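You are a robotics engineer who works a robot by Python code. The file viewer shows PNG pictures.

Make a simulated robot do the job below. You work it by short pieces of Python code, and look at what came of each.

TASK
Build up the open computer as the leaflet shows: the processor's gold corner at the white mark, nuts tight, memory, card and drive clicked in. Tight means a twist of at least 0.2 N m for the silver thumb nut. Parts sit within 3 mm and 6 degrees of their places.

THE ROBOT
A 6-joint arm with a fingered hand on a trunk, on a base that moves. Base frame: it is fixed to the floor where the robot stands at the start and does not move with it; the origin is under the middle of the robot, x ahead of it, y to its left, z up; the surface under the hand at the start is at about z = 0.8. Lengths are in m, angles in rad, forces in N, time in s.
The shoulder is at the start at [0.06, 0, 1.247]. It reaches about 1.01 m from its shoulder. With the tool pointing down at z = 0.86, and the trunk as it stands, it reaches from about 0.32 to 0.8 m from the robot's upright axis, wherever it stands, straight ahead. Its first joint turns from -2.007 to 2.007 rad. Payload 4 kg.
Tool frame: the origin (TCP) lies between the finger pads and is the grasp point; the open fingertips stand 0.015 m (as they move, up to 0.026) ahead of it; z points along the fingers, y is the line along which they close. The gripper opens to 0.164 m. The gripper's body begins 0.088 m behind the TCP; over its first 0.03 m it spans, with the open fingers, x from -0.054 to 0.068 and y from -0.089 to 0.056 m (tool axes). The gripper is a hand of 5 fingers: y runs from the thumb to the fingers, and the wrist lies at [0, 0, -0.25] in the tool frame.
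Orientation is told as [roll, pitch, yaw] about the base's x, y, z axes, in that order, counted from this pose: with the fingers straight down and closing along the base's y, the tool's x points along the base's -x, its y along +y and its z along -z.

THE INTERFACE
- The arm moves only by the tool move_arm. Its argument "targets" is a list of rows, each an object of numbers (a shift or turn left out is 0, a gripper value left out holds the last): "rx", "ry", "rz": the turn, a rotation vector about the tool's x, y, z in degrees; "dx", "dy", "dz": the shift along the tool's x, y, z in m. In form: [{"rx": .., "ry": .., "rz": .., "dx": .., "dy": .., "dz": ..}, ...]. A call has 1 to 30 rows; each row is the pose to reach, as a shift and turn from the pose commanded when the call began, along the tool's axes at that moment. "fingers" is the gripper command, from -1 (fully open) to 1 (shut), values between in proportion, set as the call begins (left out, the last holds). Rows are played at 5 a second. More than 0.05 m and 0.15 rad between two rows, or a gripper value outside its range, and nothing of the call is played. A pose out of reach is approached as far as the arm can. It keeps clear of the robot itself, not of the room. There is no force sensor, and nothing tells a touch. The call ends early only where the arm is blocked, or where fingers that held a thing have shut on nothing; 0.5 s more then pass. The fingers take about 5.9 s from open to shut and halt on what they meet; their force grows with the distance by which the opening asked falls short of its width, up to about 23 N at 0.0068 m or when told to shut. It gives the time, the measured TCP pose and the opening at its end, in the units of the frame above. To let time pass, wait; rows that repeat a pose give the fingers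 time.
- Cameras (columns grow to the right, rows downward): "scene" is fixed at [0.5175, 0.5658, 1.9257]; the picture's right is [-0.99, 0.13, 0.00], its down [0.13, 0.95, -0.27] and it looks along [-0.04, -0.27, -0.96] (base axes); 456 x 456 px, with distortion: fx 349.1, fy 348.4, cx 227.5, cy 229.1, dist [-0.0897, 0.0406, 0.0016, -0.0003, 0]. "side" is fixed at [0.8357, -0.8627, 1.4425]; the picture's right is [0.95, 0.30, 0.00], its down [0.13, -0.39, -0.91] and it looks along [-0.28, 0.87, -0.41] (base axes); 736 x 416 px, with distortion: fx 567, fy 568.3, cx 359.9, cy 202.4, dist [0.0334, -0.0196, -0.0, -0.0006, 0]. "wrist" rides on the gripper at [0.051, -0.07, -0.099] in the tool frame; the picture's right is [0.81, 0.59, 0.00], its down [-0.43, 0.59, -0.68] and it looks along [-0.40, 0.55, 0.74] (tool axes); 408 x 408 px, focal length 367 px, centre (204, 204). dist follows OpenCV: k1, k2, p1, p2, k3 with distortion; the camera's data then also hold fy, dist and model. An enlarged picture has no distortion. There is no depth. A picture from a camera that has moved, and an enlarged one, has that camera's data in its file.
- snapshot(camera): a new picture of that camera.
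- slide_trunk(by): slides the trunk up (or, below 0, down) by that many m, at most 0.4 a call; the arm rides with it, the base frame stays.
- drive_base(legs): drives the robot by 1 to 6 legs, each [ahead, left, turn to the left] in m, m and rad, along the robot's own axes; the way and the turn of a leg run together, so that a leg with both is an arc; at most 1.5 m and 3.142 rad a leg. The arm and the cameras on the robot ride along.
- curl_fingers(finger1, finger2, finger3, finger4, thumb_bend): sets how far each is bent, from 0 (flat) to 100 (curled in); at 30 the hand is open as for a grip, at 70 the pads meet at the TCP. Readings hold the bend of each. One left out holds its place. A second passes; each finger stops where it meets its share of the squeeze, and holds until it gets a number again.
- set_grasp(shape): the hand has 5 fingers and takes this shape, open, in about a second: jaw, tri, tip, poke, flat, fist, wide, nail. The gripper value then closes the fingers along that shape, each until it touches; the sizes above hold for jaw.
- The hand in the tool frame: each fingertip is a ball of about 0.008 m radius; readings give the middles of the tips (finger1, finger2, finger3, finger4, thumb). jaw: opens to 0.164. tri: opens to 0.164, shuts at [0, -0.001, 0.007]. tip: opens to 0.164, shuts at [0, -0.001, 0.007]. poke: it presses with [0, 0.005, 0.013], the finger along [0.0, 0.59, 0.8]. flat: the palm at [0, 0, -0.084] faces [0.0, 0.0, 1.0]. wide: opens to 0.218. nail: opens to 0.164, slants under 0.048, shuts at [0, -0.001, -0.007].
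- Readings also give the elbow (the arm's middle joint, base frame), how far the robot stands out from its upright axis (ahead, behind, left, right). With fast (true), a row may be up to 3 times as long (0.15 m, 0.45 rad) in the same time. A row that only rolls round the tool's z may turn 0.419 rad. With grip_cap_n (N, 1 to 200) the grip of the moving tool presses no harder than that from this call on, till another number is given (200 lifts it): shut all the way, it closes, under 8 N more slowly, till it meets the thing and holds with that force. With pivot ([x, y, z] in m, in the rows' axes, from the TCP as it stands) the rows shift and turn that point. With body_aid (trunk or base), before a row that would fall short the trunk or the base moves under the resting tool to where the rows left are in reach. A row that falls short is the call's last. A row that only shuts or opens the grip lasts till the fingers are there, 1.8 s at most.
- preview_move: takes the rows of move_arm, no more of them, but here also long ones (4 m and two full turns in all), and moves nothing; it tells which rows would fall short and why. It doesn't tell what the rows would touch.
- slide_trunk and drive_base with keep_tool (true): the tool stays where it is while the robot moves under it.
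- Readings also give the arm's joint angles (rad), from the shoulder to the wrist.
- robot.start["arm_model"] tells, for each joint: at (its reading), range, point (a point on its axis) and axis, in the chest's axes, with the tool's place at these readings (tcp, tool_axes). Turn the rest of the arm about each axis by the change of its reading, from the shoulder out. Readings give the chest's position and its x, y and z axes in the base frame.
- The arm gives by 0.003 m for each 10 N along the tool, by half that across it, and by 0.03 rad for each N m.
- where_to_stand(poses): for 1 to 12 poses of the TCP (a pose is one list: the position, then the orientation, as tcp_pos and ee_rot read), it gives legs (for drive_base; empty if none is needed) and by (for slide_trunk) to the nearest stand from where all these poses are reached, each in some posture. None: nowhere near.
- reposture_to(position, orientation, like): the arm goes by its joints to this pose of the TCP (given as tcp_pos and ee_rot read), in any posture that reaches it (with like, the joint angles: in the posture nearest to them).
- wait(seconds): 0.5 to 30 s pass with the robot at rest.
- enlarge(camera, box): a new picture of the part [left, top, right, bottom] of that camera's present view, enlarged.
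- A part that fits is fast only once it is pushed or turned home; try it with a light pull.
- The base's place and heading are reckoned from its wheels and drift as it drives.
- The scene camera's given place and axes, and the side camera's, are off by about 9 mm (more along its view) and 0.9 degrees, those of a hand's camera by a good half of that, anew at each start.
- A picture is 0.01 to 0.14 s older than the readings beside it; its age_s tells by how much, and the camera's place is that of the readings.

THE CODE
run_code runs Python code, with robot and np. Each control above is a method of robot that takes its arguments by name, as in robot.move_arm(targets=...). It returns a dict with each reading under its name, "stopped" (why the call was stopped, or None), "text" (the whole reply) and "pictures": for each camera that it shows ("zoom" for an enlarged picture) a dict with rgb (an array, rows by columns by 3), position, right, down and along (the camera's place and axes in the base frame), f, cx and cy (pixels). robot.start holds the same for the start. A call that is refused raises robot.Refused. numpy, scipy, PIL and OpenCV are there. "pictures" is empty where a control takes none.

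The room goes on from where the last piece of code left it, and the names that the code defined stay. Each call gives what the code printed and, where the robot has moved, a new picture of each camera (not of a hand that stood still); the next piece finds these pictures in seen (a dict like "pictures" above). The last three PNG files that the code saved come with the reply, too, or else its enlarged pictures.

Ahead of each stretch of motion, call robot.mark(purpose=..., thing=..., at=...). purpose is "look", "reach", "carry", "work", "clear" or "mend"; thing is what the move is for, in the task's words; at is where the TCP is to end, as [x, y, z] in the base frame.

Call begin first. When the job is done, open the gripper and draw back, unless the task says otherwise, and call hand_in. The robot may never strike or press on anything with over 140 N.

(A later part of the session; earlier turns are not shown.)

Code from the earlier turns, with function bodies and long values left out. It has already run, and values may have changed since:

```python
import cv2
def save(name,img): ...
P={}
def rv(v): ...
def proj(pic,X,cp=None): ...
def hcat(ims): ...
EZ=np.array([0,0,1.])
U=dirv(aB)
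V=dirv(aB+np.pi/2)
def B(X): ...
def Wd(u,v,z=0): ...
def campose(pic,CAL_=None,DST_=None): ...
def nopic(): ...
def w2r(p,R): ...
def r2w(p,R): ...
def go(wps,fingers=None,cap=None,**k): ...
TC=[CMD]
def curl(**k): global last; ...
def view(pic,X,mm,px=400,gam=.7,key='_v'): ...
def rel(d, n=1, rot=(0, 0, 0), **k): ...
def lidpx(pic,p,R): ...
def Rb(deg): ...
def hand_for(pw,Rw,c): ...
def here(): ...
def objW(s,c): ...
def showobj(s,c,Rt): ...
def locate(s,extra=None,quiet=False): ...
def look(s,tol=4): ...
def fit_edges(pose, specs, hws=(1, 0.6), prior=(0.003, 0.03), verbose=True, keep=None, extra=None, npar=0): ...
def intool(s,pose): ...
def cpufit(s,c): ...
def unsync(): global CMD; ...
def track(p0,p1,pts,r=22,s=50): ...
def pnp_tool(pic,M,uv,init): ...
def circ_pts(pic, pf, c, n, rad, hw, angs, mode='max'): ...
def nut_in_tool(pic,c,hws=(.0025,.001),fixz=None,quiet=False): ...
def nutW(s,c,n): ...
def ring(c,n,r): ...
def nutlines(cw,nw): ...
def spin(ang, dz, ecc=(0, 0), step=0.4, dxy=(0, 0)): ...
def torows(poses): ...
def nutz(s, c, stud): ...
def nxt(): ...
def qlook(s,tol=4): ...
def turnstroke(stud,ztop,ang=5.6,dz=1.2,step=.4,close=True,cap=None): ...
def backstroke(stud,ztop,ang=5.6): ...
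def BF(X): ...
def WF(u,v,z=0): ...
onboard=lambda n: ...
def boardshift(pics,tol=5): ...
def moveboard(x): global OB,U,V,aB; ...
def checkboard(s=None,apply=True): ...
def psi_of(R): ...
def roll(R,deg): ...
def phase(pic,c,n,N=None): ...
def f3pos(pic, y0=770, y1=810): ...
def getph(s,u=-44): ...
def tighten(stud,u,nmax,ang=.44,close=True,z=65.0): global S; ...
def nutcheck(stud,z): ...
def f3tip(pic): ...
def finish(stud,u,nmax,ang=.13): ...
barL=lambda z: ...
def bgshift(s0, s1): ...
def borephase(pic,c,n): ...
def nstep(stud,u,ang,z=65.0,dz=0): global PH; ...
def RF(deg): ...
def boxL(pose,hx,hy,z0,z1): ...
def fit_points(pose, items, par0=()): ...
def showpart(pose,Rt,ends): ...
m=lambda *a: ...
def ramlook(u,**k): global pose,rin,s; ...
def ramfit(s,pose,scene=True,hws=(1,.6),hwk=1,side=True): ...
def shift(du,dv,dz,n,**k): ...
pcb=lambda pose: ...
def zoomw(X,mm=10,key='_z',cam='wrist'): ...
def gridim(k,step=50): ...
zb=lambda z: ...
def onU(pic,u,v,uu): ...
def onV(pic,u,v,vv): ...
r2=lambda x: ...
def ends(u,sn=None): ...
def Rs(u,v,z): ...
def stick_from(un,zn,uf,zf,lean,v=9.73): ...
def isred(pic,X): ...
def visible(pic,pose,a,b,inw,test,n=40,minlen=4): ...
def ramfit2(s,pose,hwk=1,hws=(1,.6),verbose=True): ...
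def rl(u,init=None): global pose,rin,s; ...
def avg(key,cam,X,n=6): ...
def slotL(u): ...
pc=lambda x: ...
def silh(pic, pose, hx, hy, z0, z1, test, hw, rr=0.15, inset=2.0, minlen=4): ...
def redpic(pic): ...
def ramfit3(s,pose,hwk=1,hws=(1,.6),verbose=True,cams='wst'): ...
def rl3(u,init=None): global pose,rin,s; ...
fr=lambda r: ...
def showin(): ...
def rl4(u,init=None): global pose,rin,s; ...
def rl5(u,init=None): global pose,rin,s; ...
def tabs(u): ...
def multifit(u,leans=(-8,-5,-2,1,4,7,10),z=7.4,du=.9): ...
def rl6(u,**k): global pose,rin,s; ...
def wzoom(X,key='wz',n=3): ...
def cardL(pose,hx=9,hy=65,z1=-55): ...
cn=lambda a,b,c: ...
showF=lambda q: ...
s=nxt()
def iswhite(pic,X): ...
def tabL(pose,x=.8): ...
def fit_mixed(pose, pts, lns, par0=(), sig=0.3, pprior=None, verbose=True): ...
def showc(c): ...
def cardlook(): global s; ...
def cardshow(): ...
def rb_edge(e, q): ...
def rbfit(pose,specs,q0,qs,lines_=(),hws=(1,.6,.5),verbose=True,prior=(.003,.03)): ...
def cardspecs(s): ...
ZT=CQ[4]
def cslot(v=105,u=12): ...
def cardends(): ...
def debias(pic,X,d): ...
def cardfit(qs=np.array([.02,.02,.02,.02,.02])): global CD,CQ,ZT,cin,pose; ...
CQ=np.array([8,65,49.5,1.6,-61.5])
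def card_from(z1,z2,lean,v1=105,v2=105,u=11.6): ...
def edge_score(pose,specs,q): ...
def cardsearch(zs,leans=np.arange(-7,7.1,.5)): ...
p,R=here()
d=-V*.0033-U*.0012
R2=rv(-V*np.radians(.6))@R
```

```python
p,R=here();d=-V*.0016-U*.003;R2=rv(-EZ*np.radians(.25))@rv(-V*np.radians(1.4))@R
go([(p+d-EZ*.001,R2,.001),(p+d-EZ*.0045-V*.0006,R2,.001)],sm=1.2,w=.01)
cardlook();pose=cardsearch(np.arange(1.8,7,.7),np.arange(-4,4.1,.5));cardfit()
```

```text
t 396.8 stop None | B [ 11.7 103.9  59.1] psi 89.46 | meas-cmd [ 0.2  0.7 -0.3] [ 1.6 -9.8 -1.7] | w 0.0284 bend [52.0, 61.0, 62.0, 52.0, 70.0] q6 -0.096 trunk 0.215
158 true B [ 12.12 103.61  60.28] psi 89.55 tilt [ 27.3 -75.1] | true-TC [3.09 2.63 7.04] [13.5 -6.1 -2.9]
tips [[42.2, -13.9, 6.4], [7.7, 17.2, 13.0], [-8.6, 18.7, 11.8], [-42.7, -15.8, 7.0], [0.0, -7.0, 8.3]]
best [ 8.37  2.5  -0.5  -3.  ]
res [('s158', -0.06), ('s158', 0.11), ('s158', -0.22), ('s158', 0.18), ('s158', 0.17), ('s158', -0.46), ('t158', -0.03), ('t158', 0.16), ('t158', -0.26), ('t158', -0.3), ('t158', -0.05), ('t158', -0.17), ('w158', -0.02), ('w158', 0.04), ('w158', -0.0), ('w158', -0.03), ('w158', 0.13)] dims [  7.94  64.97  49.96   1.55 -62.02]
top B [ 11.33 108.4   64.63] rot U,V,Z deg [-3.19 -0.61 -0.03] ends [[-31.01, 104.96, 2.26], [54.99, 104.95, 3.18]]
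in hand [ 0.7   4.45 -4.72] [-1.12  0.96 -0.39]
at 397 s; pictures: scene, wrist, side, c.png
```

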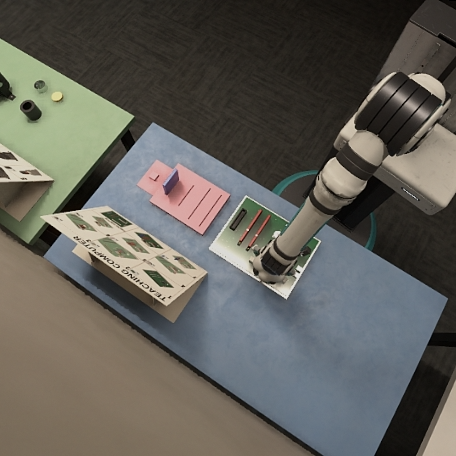

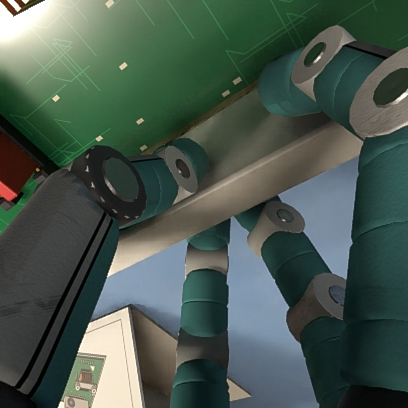

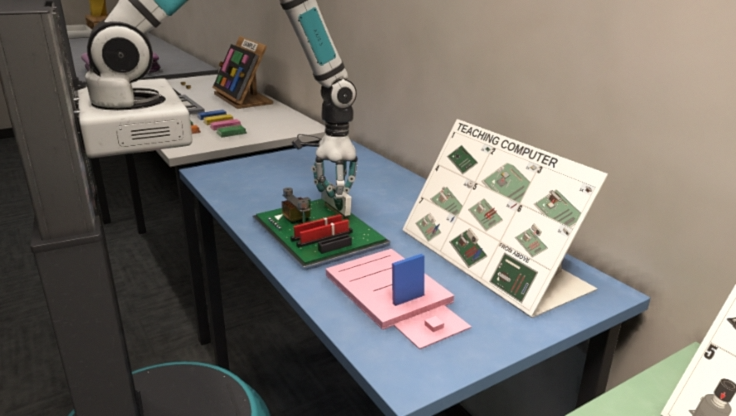

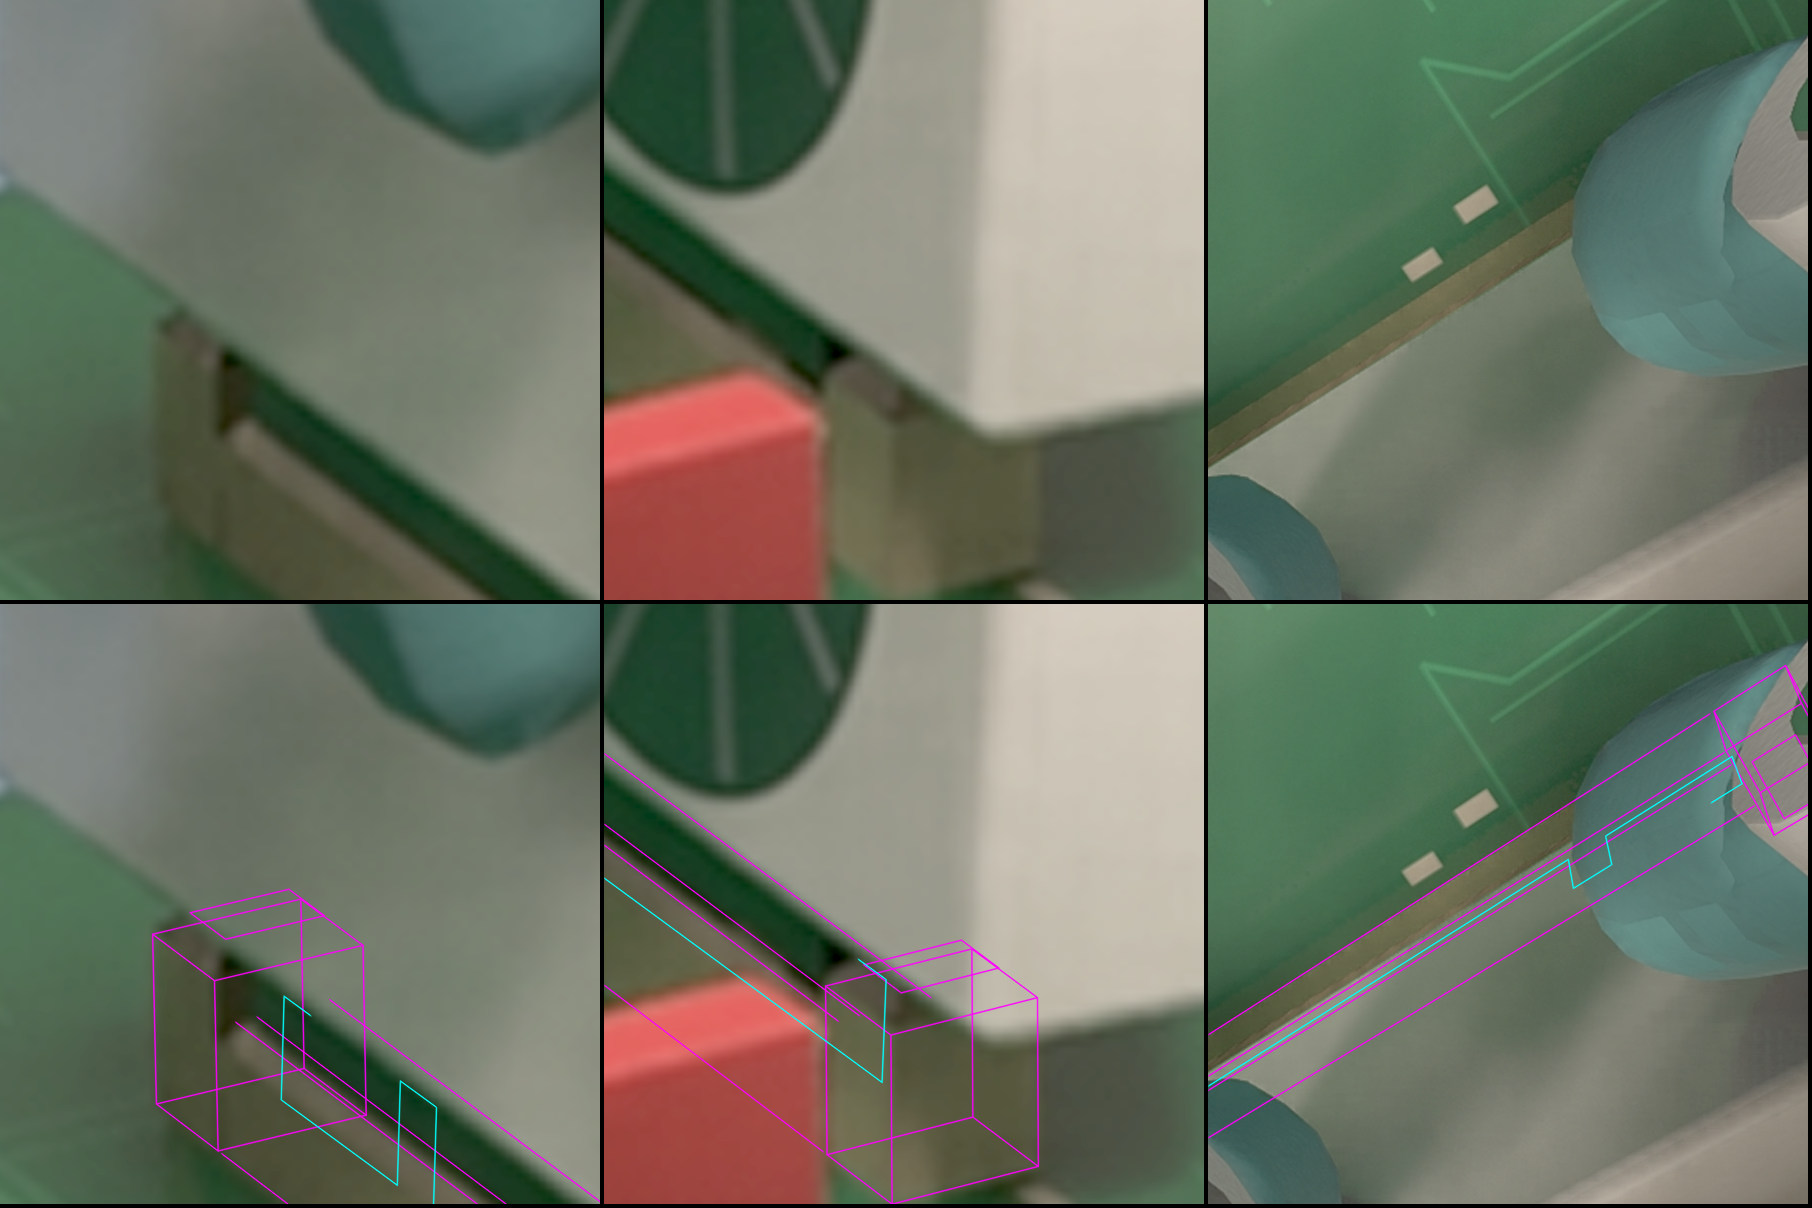

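```python
import inspect
cardlook();pose=cardsearch(np.arange(1,6,.5));cardfit();print(np.round(B(here()[0]),2),np.round(B(r2w(*TC[0])[0]),2))
r=robot.snapshot(camera='side');r2_=robot.snapshot(camera='scene');r3_=robot.snapshot(camera='wrist')
save('o.png',hcat([r['pictures']['side']['rgb'],r2_['pictures']['scene']['rgb'][:416],np.pad(r3_['pictures']['wrist']['rgb'],((0,8),(0,0),(0,0)))]))
save('p.png',hcat([P[view('s'+s,Wd(12,105,45),80,700,key='_a')]['rgb'],P[view('t'+s,Wd(12,105,45),80,700,key='_b')]['rgb']]))
```

```text
159 true B [ 12.11 103.61  60.29] psi 89.55 tilt [ 27.3 -75.2] | true-TC [3.08 2.63 7.05] [13.4 -6.1 -2.8]
tips [[42.2, -13.9, 6.4], [7.7, 17.2, 13.0], [-8.6, 18.7, 11.8], [-42.7, -15.8, 7.0], [0.0, -7.0, 8.3]]
best [ 8.3  2.5 -0.5 -3. ]
res [('s159', -0.09), ('s159', 0.05), ('s159', -0.31), ('s159', 0.05), ('s159', -0.02), ('s159', -0.4), ('t159', 0.03), ('t159', 0.11), ('t159', -0.17), ('t159', -0.24), ('t159', -0.15), ('t159', -0.09), ('w159', -0.03), ('w159', 0.04), ('w159', -0.0), ('w159', -0.02), ('w159', 0.06)] dims [  7.93  64.95  49.96   1.56 -62.02]
top B [ 11.27 108.57  64.47] rot U,V,Z deg [-3.31 -0.45  0.09] ends [[-31.23, 104.91, 2.22], [54.77, 105.06, 2.9]]
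in hand [ 0.75  4.62 -4.56] [-1.    1.11 -0.51]
[ 12.11 103.61  60.29] [  9.   101.02  53.24]
at 397 s; pictures: c.png, o.png, p.png
```

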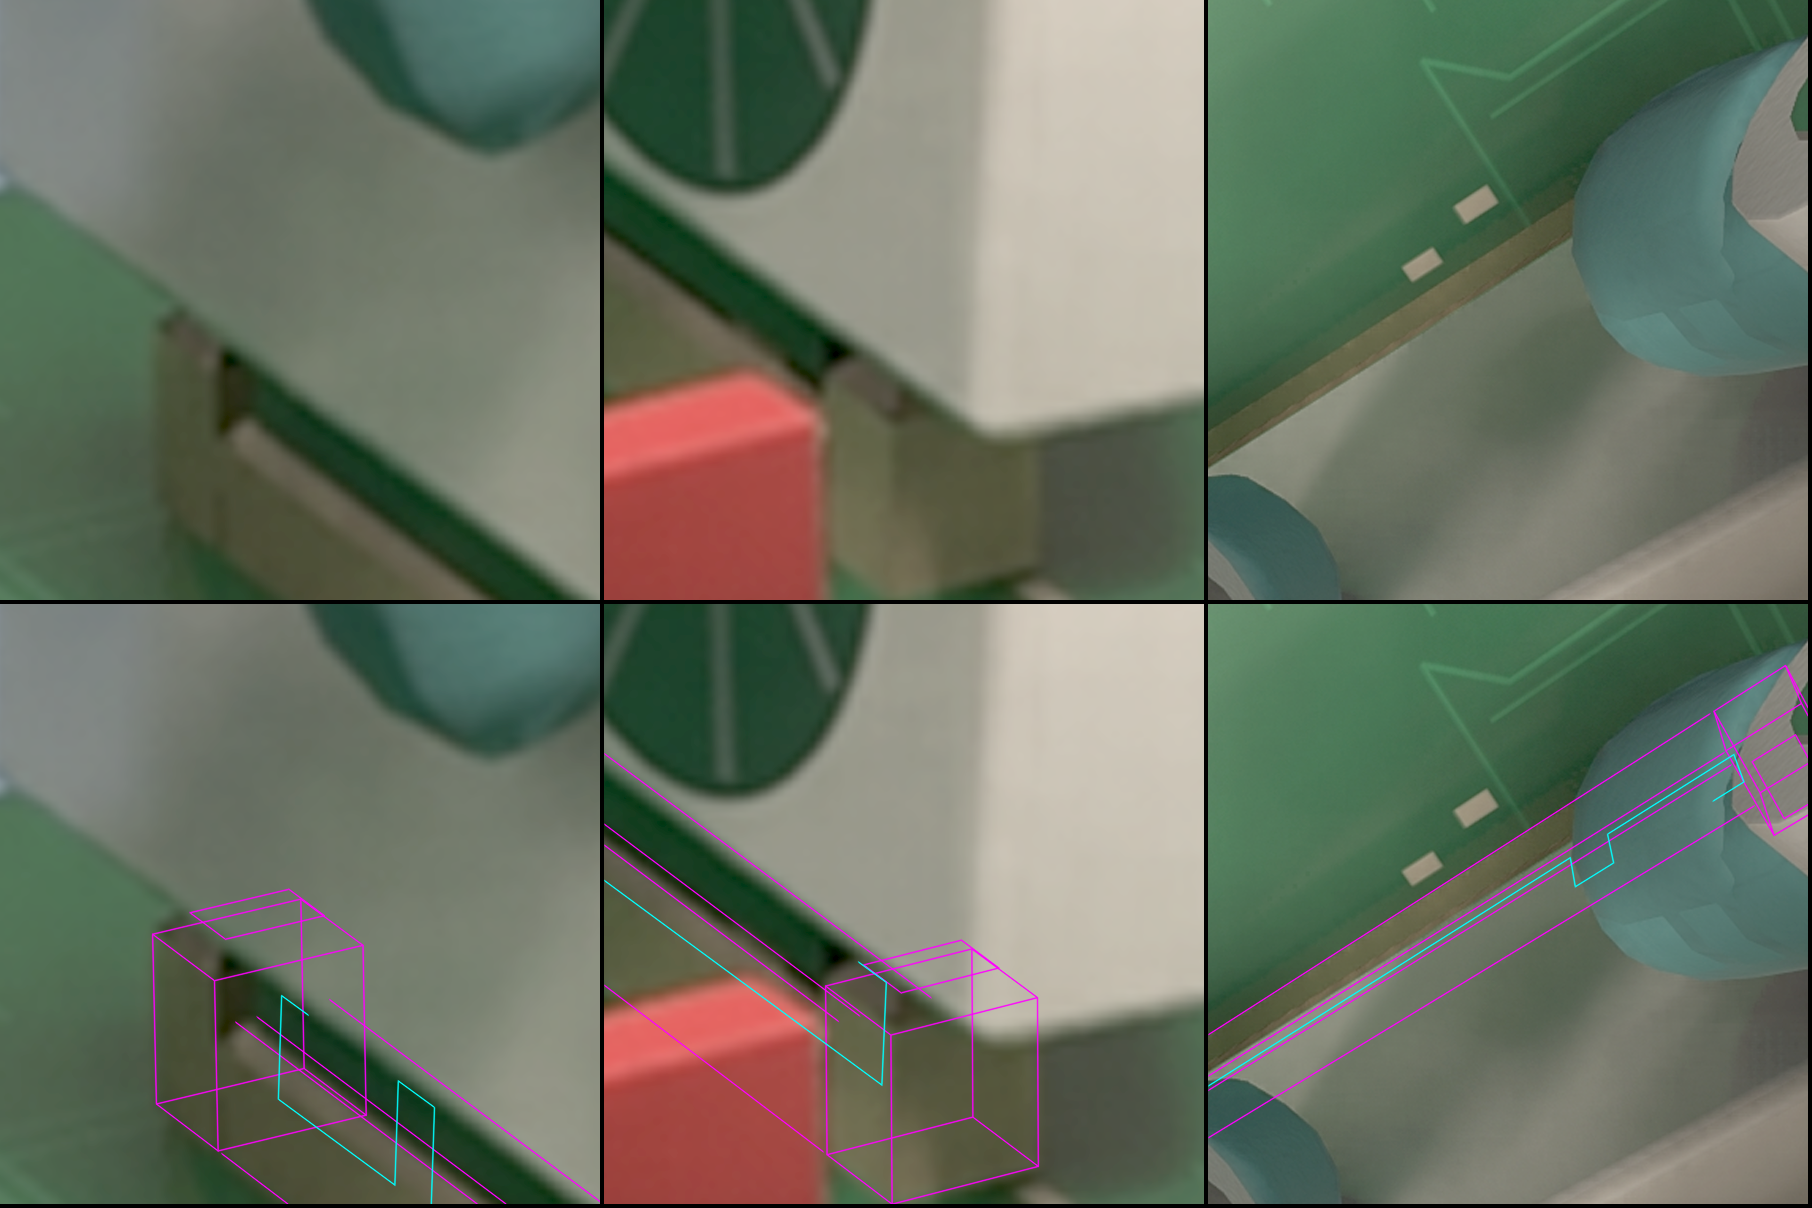

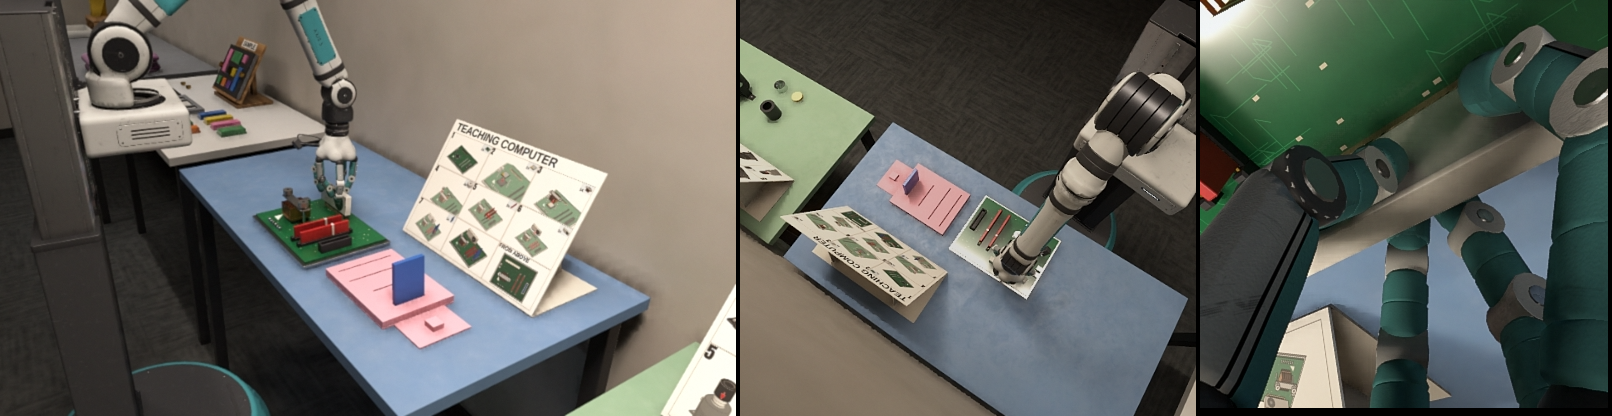

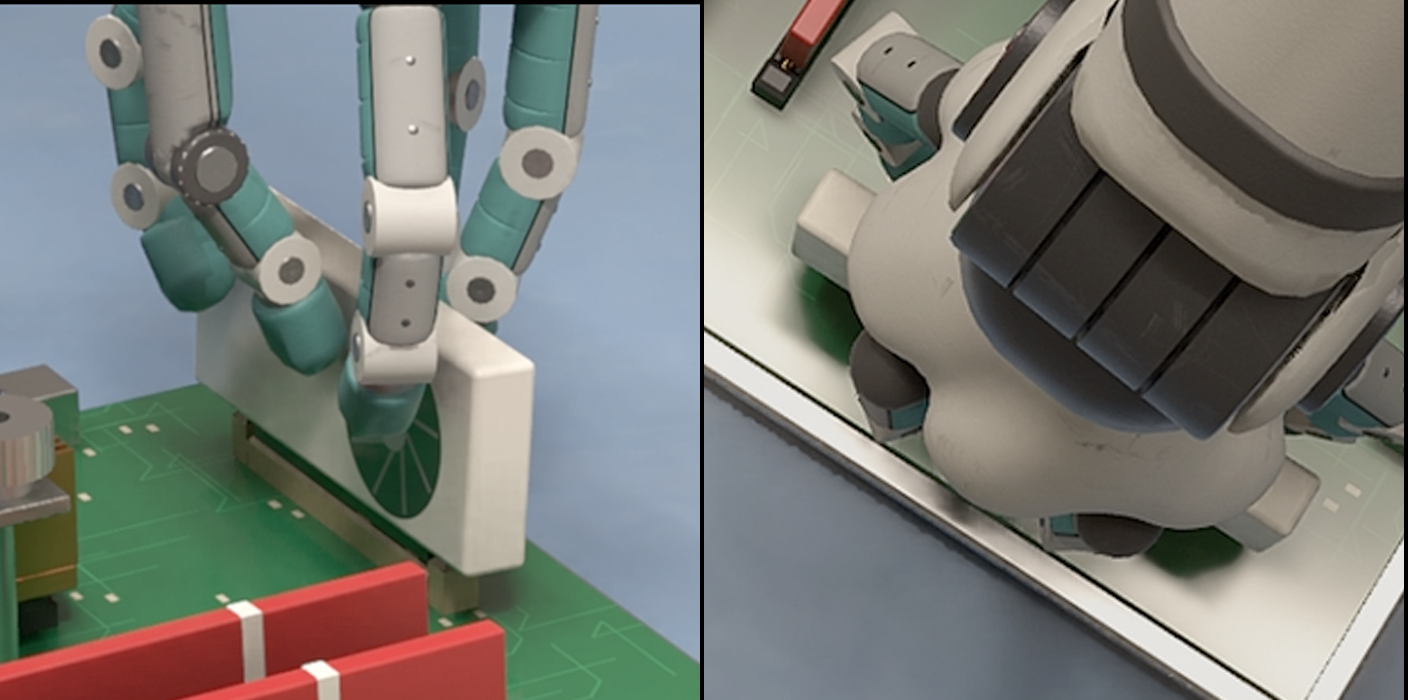

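```python
p,R=here();piv=Wd(11.6,105,5);dR=rv((U*2.0+V*.5)*np.pi/180)
p1=piv+dR@(p-piv)-EZ*.0028;R1=dR@R
robot.mark(purpose='work',thing='card',at=list(map(float,w2r(p1,R1)[0])))
go([(p1,R1,.0012)],w=.015,sm=2)
cardlook();pose=cardsearch(np.arange(1,6,.5));cardfit()
```

```text
t 397.9 stop None | B [ 12.3 102.4  59.1] psi 89.31 | meas-cmd [-0.3  0.7  1.7] [-0.7 -1.2 -4.7] | w 0.0287 bend [52.0, 61.0, 61.0, 52.0, 70.0] q6 -0.122 trunk 0.215
160 true B [ 12.4  102.96  58.95] psi 89.41 tilt [ 17.5 -43.1] | true-TC [2.88 3.94 8.58] [10.7 -5.3 -5.7]
tips [[42.2, -13.9, 6.4], [9.1, 19.4, 13.5], [-8.6, 18.7, 11.8], [-42.7, -15.8, 7.0], [0.5, -6.8, 6.9]]
best [ 8.51  2.5   0.   -3.5 ]
res [('s160', -0.01), ('s160', 0.05), ('s160', -0.32), ('s160', 0.08), ('s160', -0.01), ('s160', -0.37), ('t160', -0.04), ('t160', 0.15), ('t160', -0.08), ('t160', -0.19), ('t160', -0.11), ('t160', -0.06), ('w160', -0.02), ('w160', 0.01), ('w160', -0.01), ('w160', -0.05), ('w160', 0.04)] dims [  7.91  64.95  49.96   1.56 -62.02]
top B [ 11.62 108.81  64.19] rot U,V,Z deg [-3.56 -0.16  0.08] ends [[-31.21, 104.89, 2.18], [54.79, 105.02, 2.4]]
in hand [ 0.74  5.61 -5.49] [ 1.09  0.84 -0.67]
at 398 s; pictures: scene, wrist, side, c.png
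```

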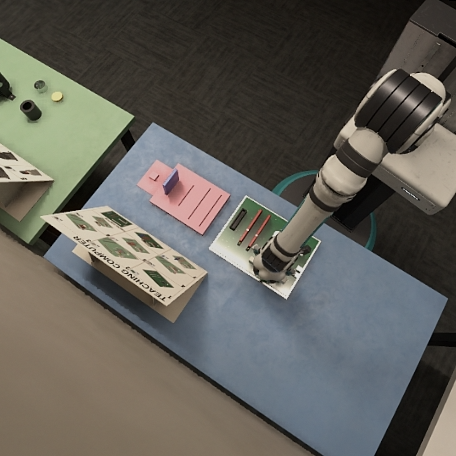

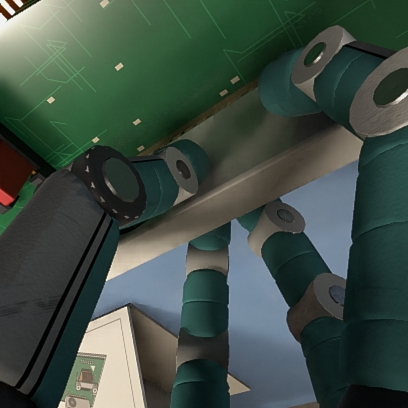

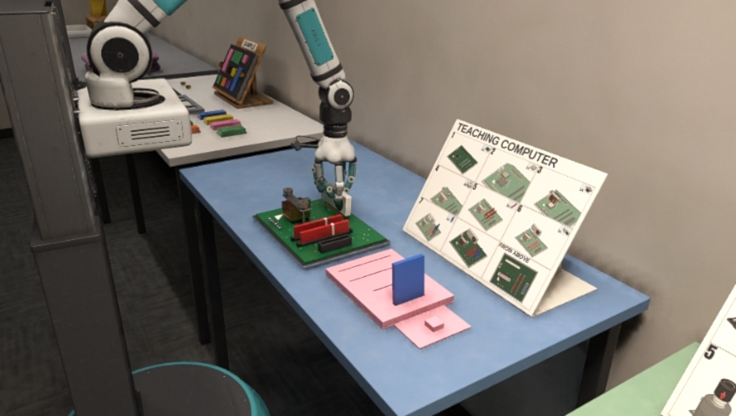

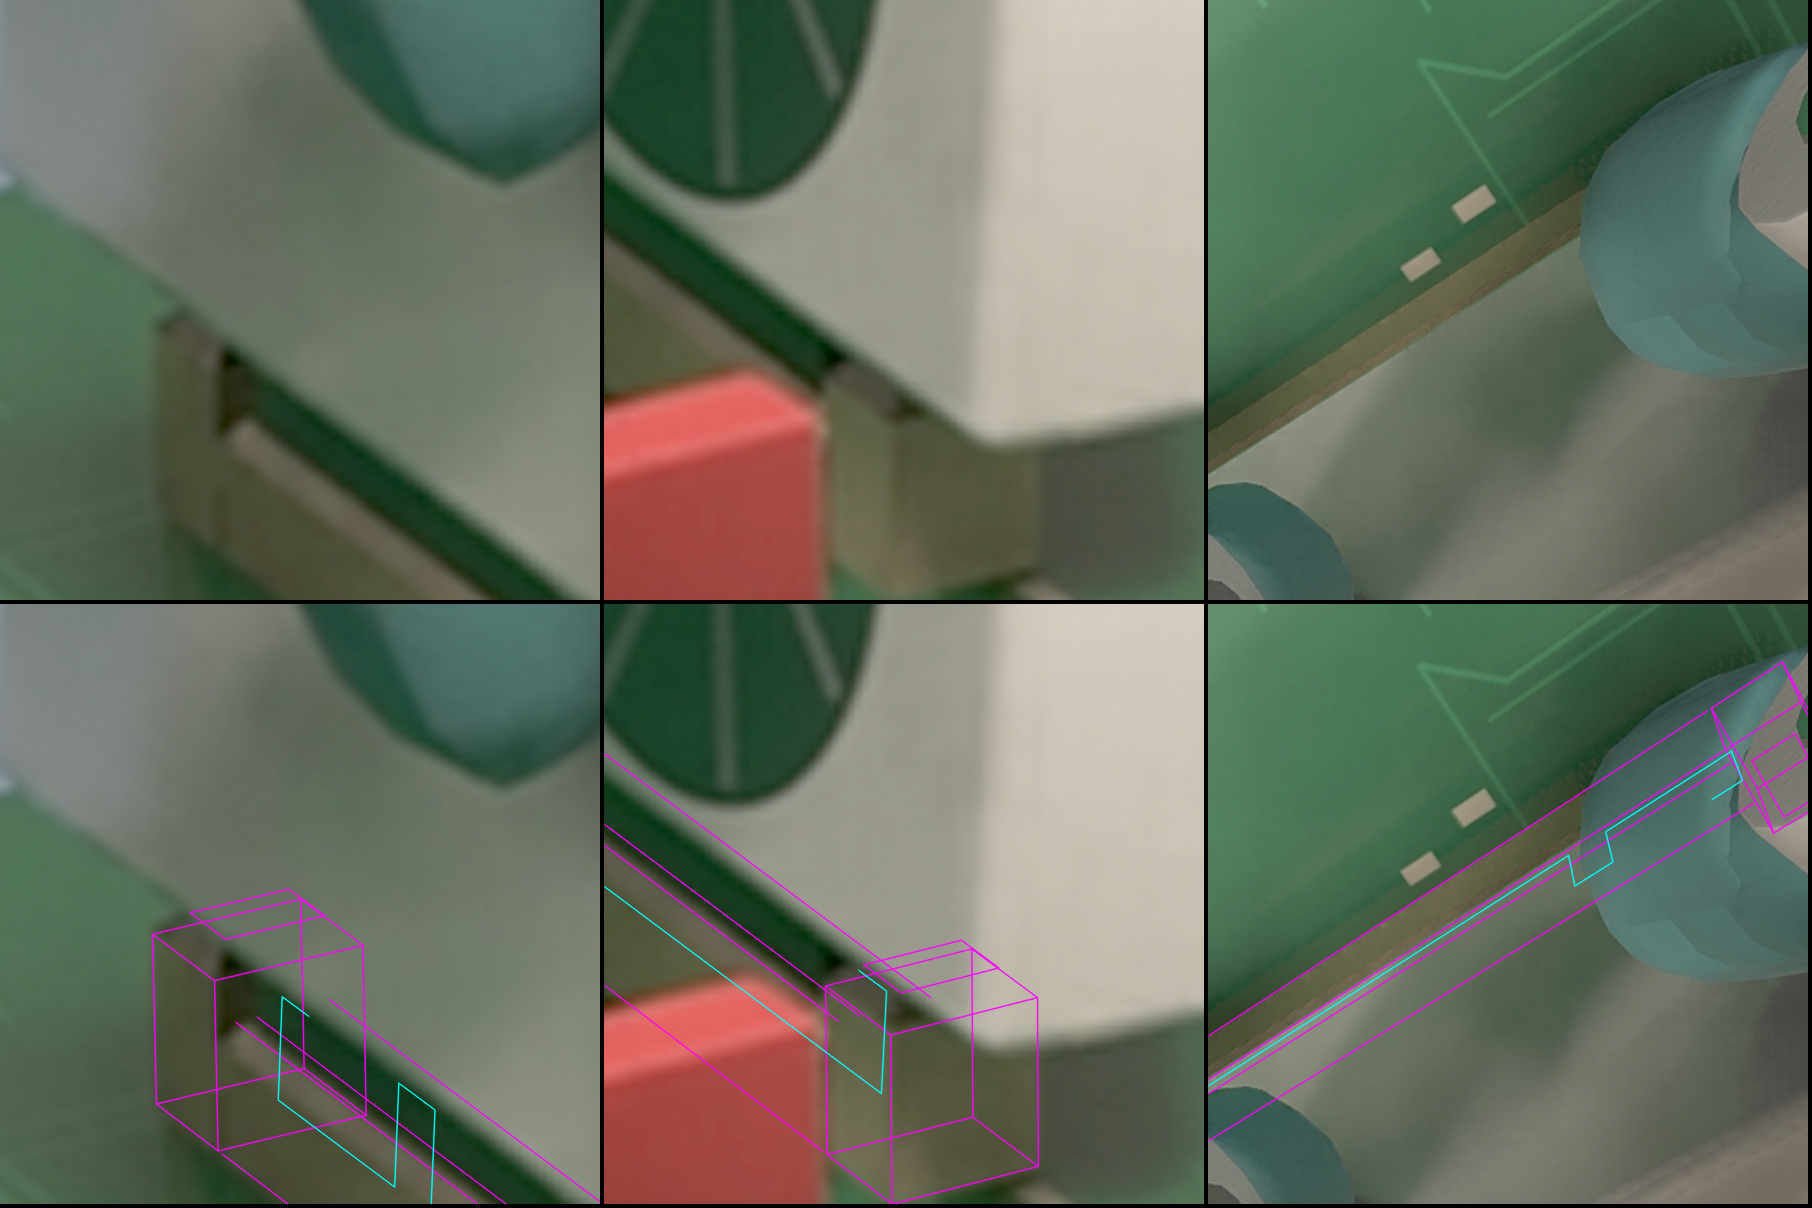

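```python
pa,Ra=here()
OFF=[1.1,-0.2,0.2];unsync();p,R=here();print(B(p),np.round((np.stack([U,V,EZ])@R[:,2])[:2]*1000,1))
p1=Wd(12.3,101.0,61.2);R1=rv(U*np.radians(.8))@Ra
robot.mark(purpose='work',thing='card',at=list(map(float,w2r(p1,R1)[0])))
go([(p1,R1,.003)],w=.015,sm=2)
cardlook();pose=cardsearch(np.arange(1,6,.5));cardfit()
```

```text
[10.5645 98.8429 50.5758] [ 12.4 -53.7]
t 399.4 stop None | B [13.3 99.9 60. ] psi 89.16 | meas-cmd [ 1.1 -1.1 -1.2] [ 4.   0.8 -4.5] | w 0.0283 bend [52.0, 61.0, 61.0, 52.0, 70.0] q6 -0.131 trunk 0.215
161 true B [ 12.74 100.66  60.52] psi 89.18 tilt [ 16.6 -24.6] | true-TC [ 1.55 -0.54 -0.48] [ 4.6  0.9 -4.1]
tips [[42.2, -13.9, 6.4], [9.1, 19.4, 13.5], [-8.4, 19.3, 13.1], [-42.7, -15.8, 7.0], [-0.6, -8.1, 7.5]]
best [ 8.53  2.    0.   -0.5 ]
res [('s161', 0.18), ('s161', 0.1), ('s161', -0.31), ('s161', 0.07), ('s161', -0.01), ('s161', -0.41), ('t161', 0.09), ('t161', 0.18), ('t161', -0.03), ('t161', -0.14), ('t161', -0.1), ('t161', -0.1), ('w161', 0.0), ('w161', 0.02), ('w161', -0.01), ('w161', -0.03), ('w161', 0.04)] dims [  7.91  64.94  49.96   1.56 -62.02]
top B [ 11.72 105.76  64.32] rot U,V,Z deg [-0.69 -0.03  0.07] ends [[-31.25, 104.96, 2.28], [54.75, 105.06, 2.33]]
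in hand [ 1.03  4.99 -3.94] [-0.72  0.92 -0.88]
at 399 s; pictures: scene, wrist, side, c.png
```

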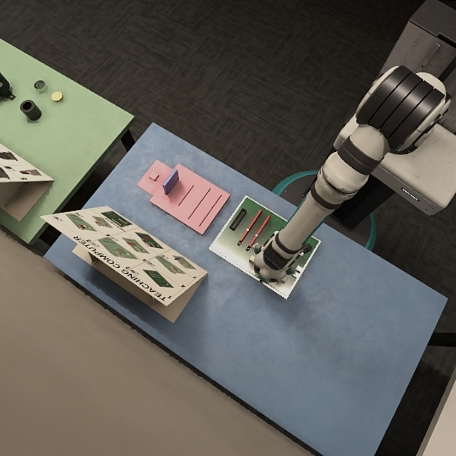

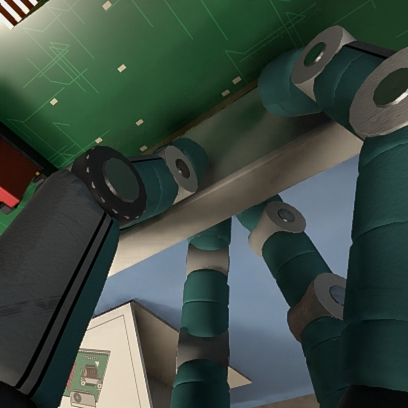

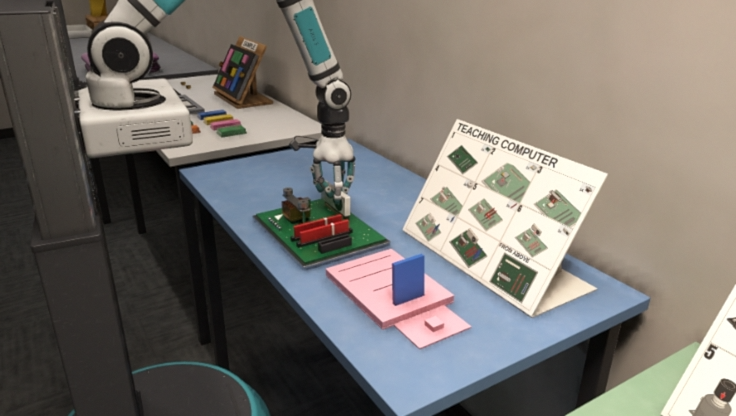

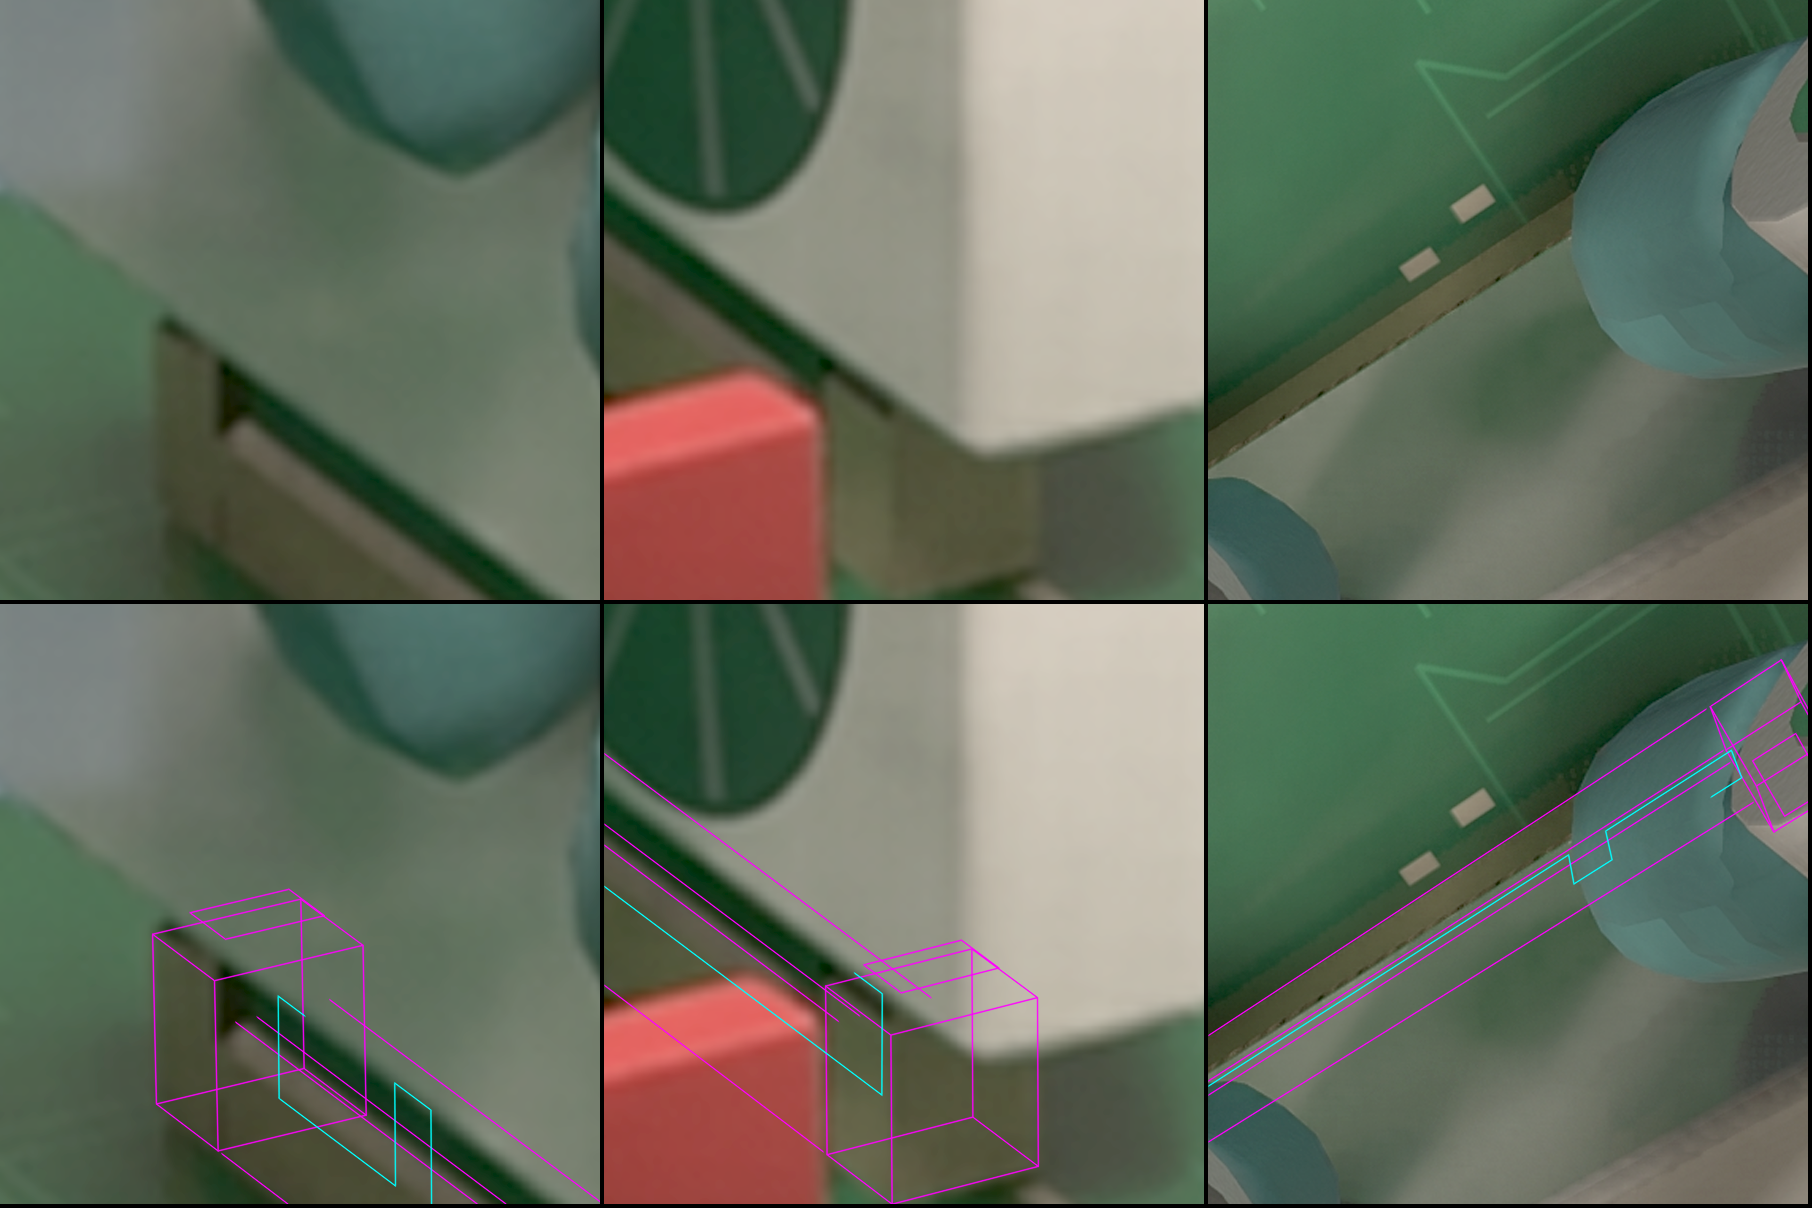

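```python
p,R=here();p1=p+(EZ*1.2-V*.6-U*.3)*.001
robot.mark(purpose='work',thing='card',at=list(map(float,w2r(p1,R)[0])))
go([(p1,R,.001)],w=.015,sm=1)
cardlook();pose=cardsearch(np.arange(1,6,.5));cardfit();nopic()
```

```text
t 400.2 stop None | B [ 12.6 100.3  61. ] psi 89.21 | meas-cmd [ 0.1  0.3 -0.7] [-1.6 -1.1  0.5] | w 0.0283 bend [52.0, 61.0, 61.0, 52.0, 70.0] q6 -0.127 trunk 0.215
162 true B [ 12.51 100.48  60.92] psi 89.16 tilt [ 16.8 -26. ] | true-TC [ 1.61 -0.12 -1.28] [ 3.3  0.7 -4.4]
tips [[42.2, -13.9, 6.4], [9.1, 19.4, 13.5], [-8.4, 19.3, 13.1], [-42.7, -15.8, 7.0], [-0.6, -8.1, 7.5]]
best [ 8.5  2.5  0.  -0.5]
res [('s162', 0.04), ('s162', 0.16), ('s162', -0.22), ('s162', 0.29), ('s162', 0.21), ('s162', -0.48), ('t162', 0.01), ('t162', 0.22), ('t162', -0.12), ('t162', -0.16), ('t162', 0.02), ('t162', -0.18), ('w162', -0.0), ('w162', 0.01), ('w162', -0.03), ('w162', -0.03), ('w162', 0.35)] dims [  7.91  64.95  49.97   1.55 -62.02]
top B [ 11.64 105.44  64.64] rot U,V,Z deg [-0.48 -0.31 -0.07] ends [[-31.02, 104.98, 2.39], [54.98, 104.87, 2.86]]
in hand [ 0.88  4.85 -3.86] [-1.01  0.66 -0.75]
at 400 s; pictures: scene, wrist, side, c.png, n.png
```

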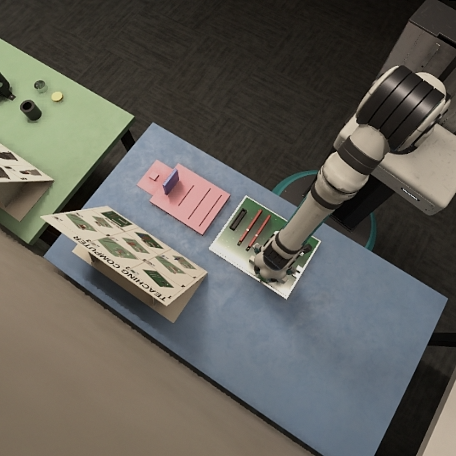

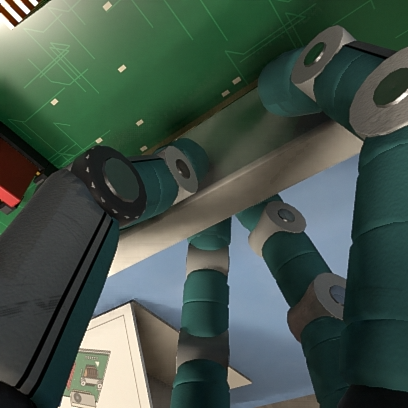

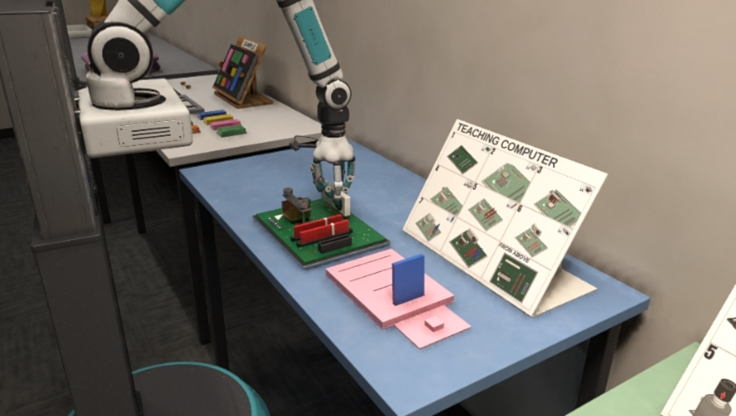

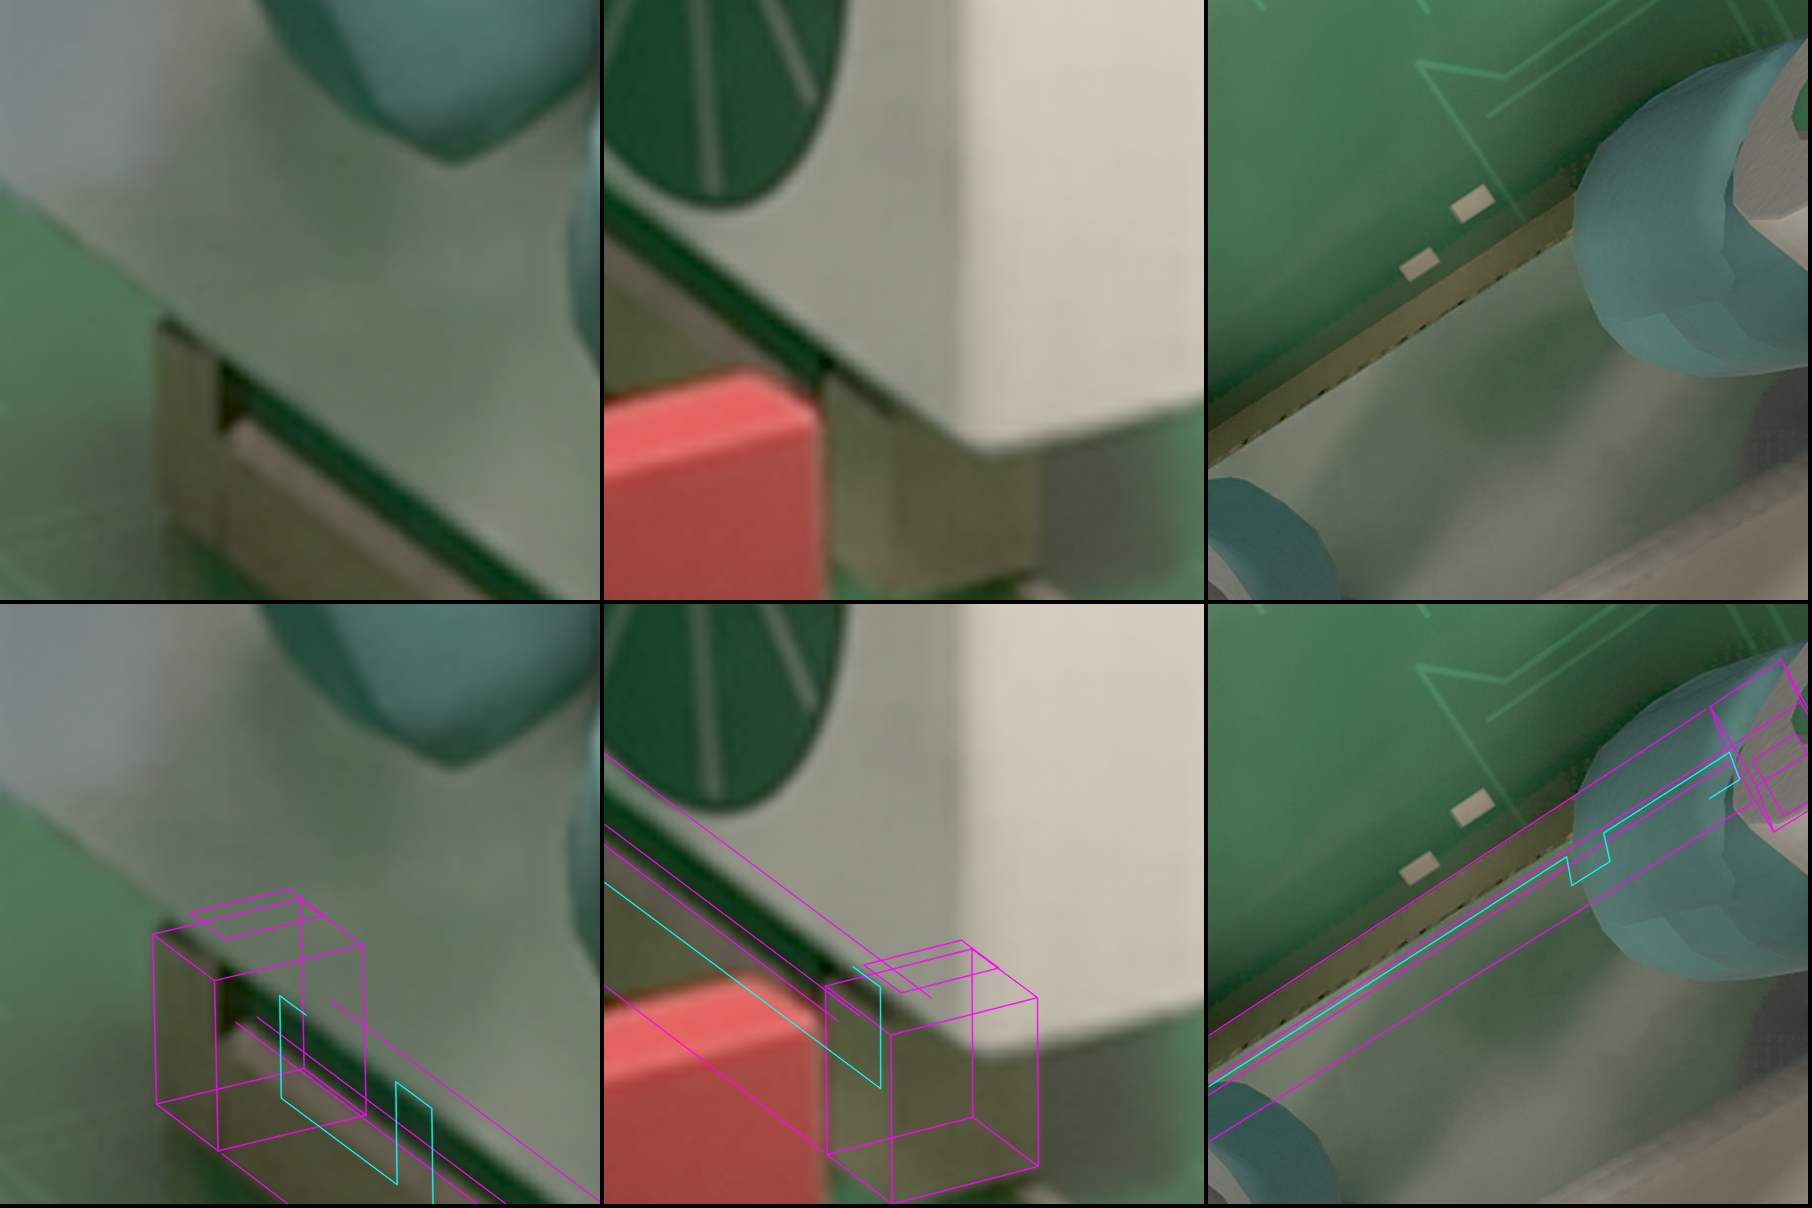

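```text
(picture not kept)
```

```python
p,R=here();p1=p+(-EZ*3.2-V*.4)*.001
robot.mark(purpose='work',thing='card',at=list(map(float,w2r(p1,R)[0])))
go([(p1,R,.002)],w=.015,sm=1)
robot.mark(purpose='clear',thing='card',at=list(map(float,w2r(p1,R)[0])))
curl(finger1=46,finger4=46,finger2=55,finger3=55,thumb_bend=62)
cardlook();pose=cardsearch(np.arange(1,6,.5));cardfit()
```

```text
t 400.8 stop None | B [ 11.8 100.5  61.2] psi 89.16 | meas-cmd [-0.8  0.4  3.5] [ 1.8 -0.9 -0.1] | w 0.0285 bend [52.0, 61.0, 61.0, 52.0, 70.0] q6 -0.129 trunk 0.215
t 402.1 stop None | B [11.9 99.1 60.7] psi 89.21 | meas-cmd [-0.6 -1.   3. ] [-2.2  0.1  0.8] | w 0.0391 bend [46.0, 54.0, 55.0, 46.0, 62.0] q6 -0.131 trunk 0.215
tips [[55.0, -17.8, 7.5], [22.3, 30.6, 11.9], [-20.2, 29.7, 10.5], [-53.2, -17.7, 8.0], [0.4, -24.0, 6.0]]
163 true B [11.56 99.84 60.27] psi 89.24 tilt [ 15.6 -28.7] | true-TC [ 0.66 -0.36  1.27] [ 0.5  1.8 -3. ]
tips [[55.0, -17.8, 7.5], [22.3, 30.6, 11.9], [-20.2, 29.7, 10.5], [-53.2, -17.7, 8.0], [0.4, -24.0, 6.0]]
best [8.89 3.   0.   2.  ]
res [('s163', 0.0), ('s163', 0.12), ('s163', -0.2), ('s163', -0.0), ('s163', -0.15), ('s163', -0.32), ('t163', 0.0), ('t163', -0.63), ('t163', 0.02), ('t163', -0.13), ('t163', -0.1), ('t163', -0.27), ('w163', 0.02), ('w163', 0.02), ('w163', 0.02), ('w163', -0.03), ('w163', -0.01)] dims [  7.91  64.92  49.97   1.56 -62.02]
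top B [ 11.44 103.13  64.65] rot U,V,Z deg [ 1.8  -0.22  0.03] ends [[-31.32, 105.06, 2.5], [54.68, 105.09, 2.83]]
in hand [ 0.09  3.16 -4.48] [-3.44  0.7  -0.75]
at 402 s; pictures: scene, wrist, side, c.png
```

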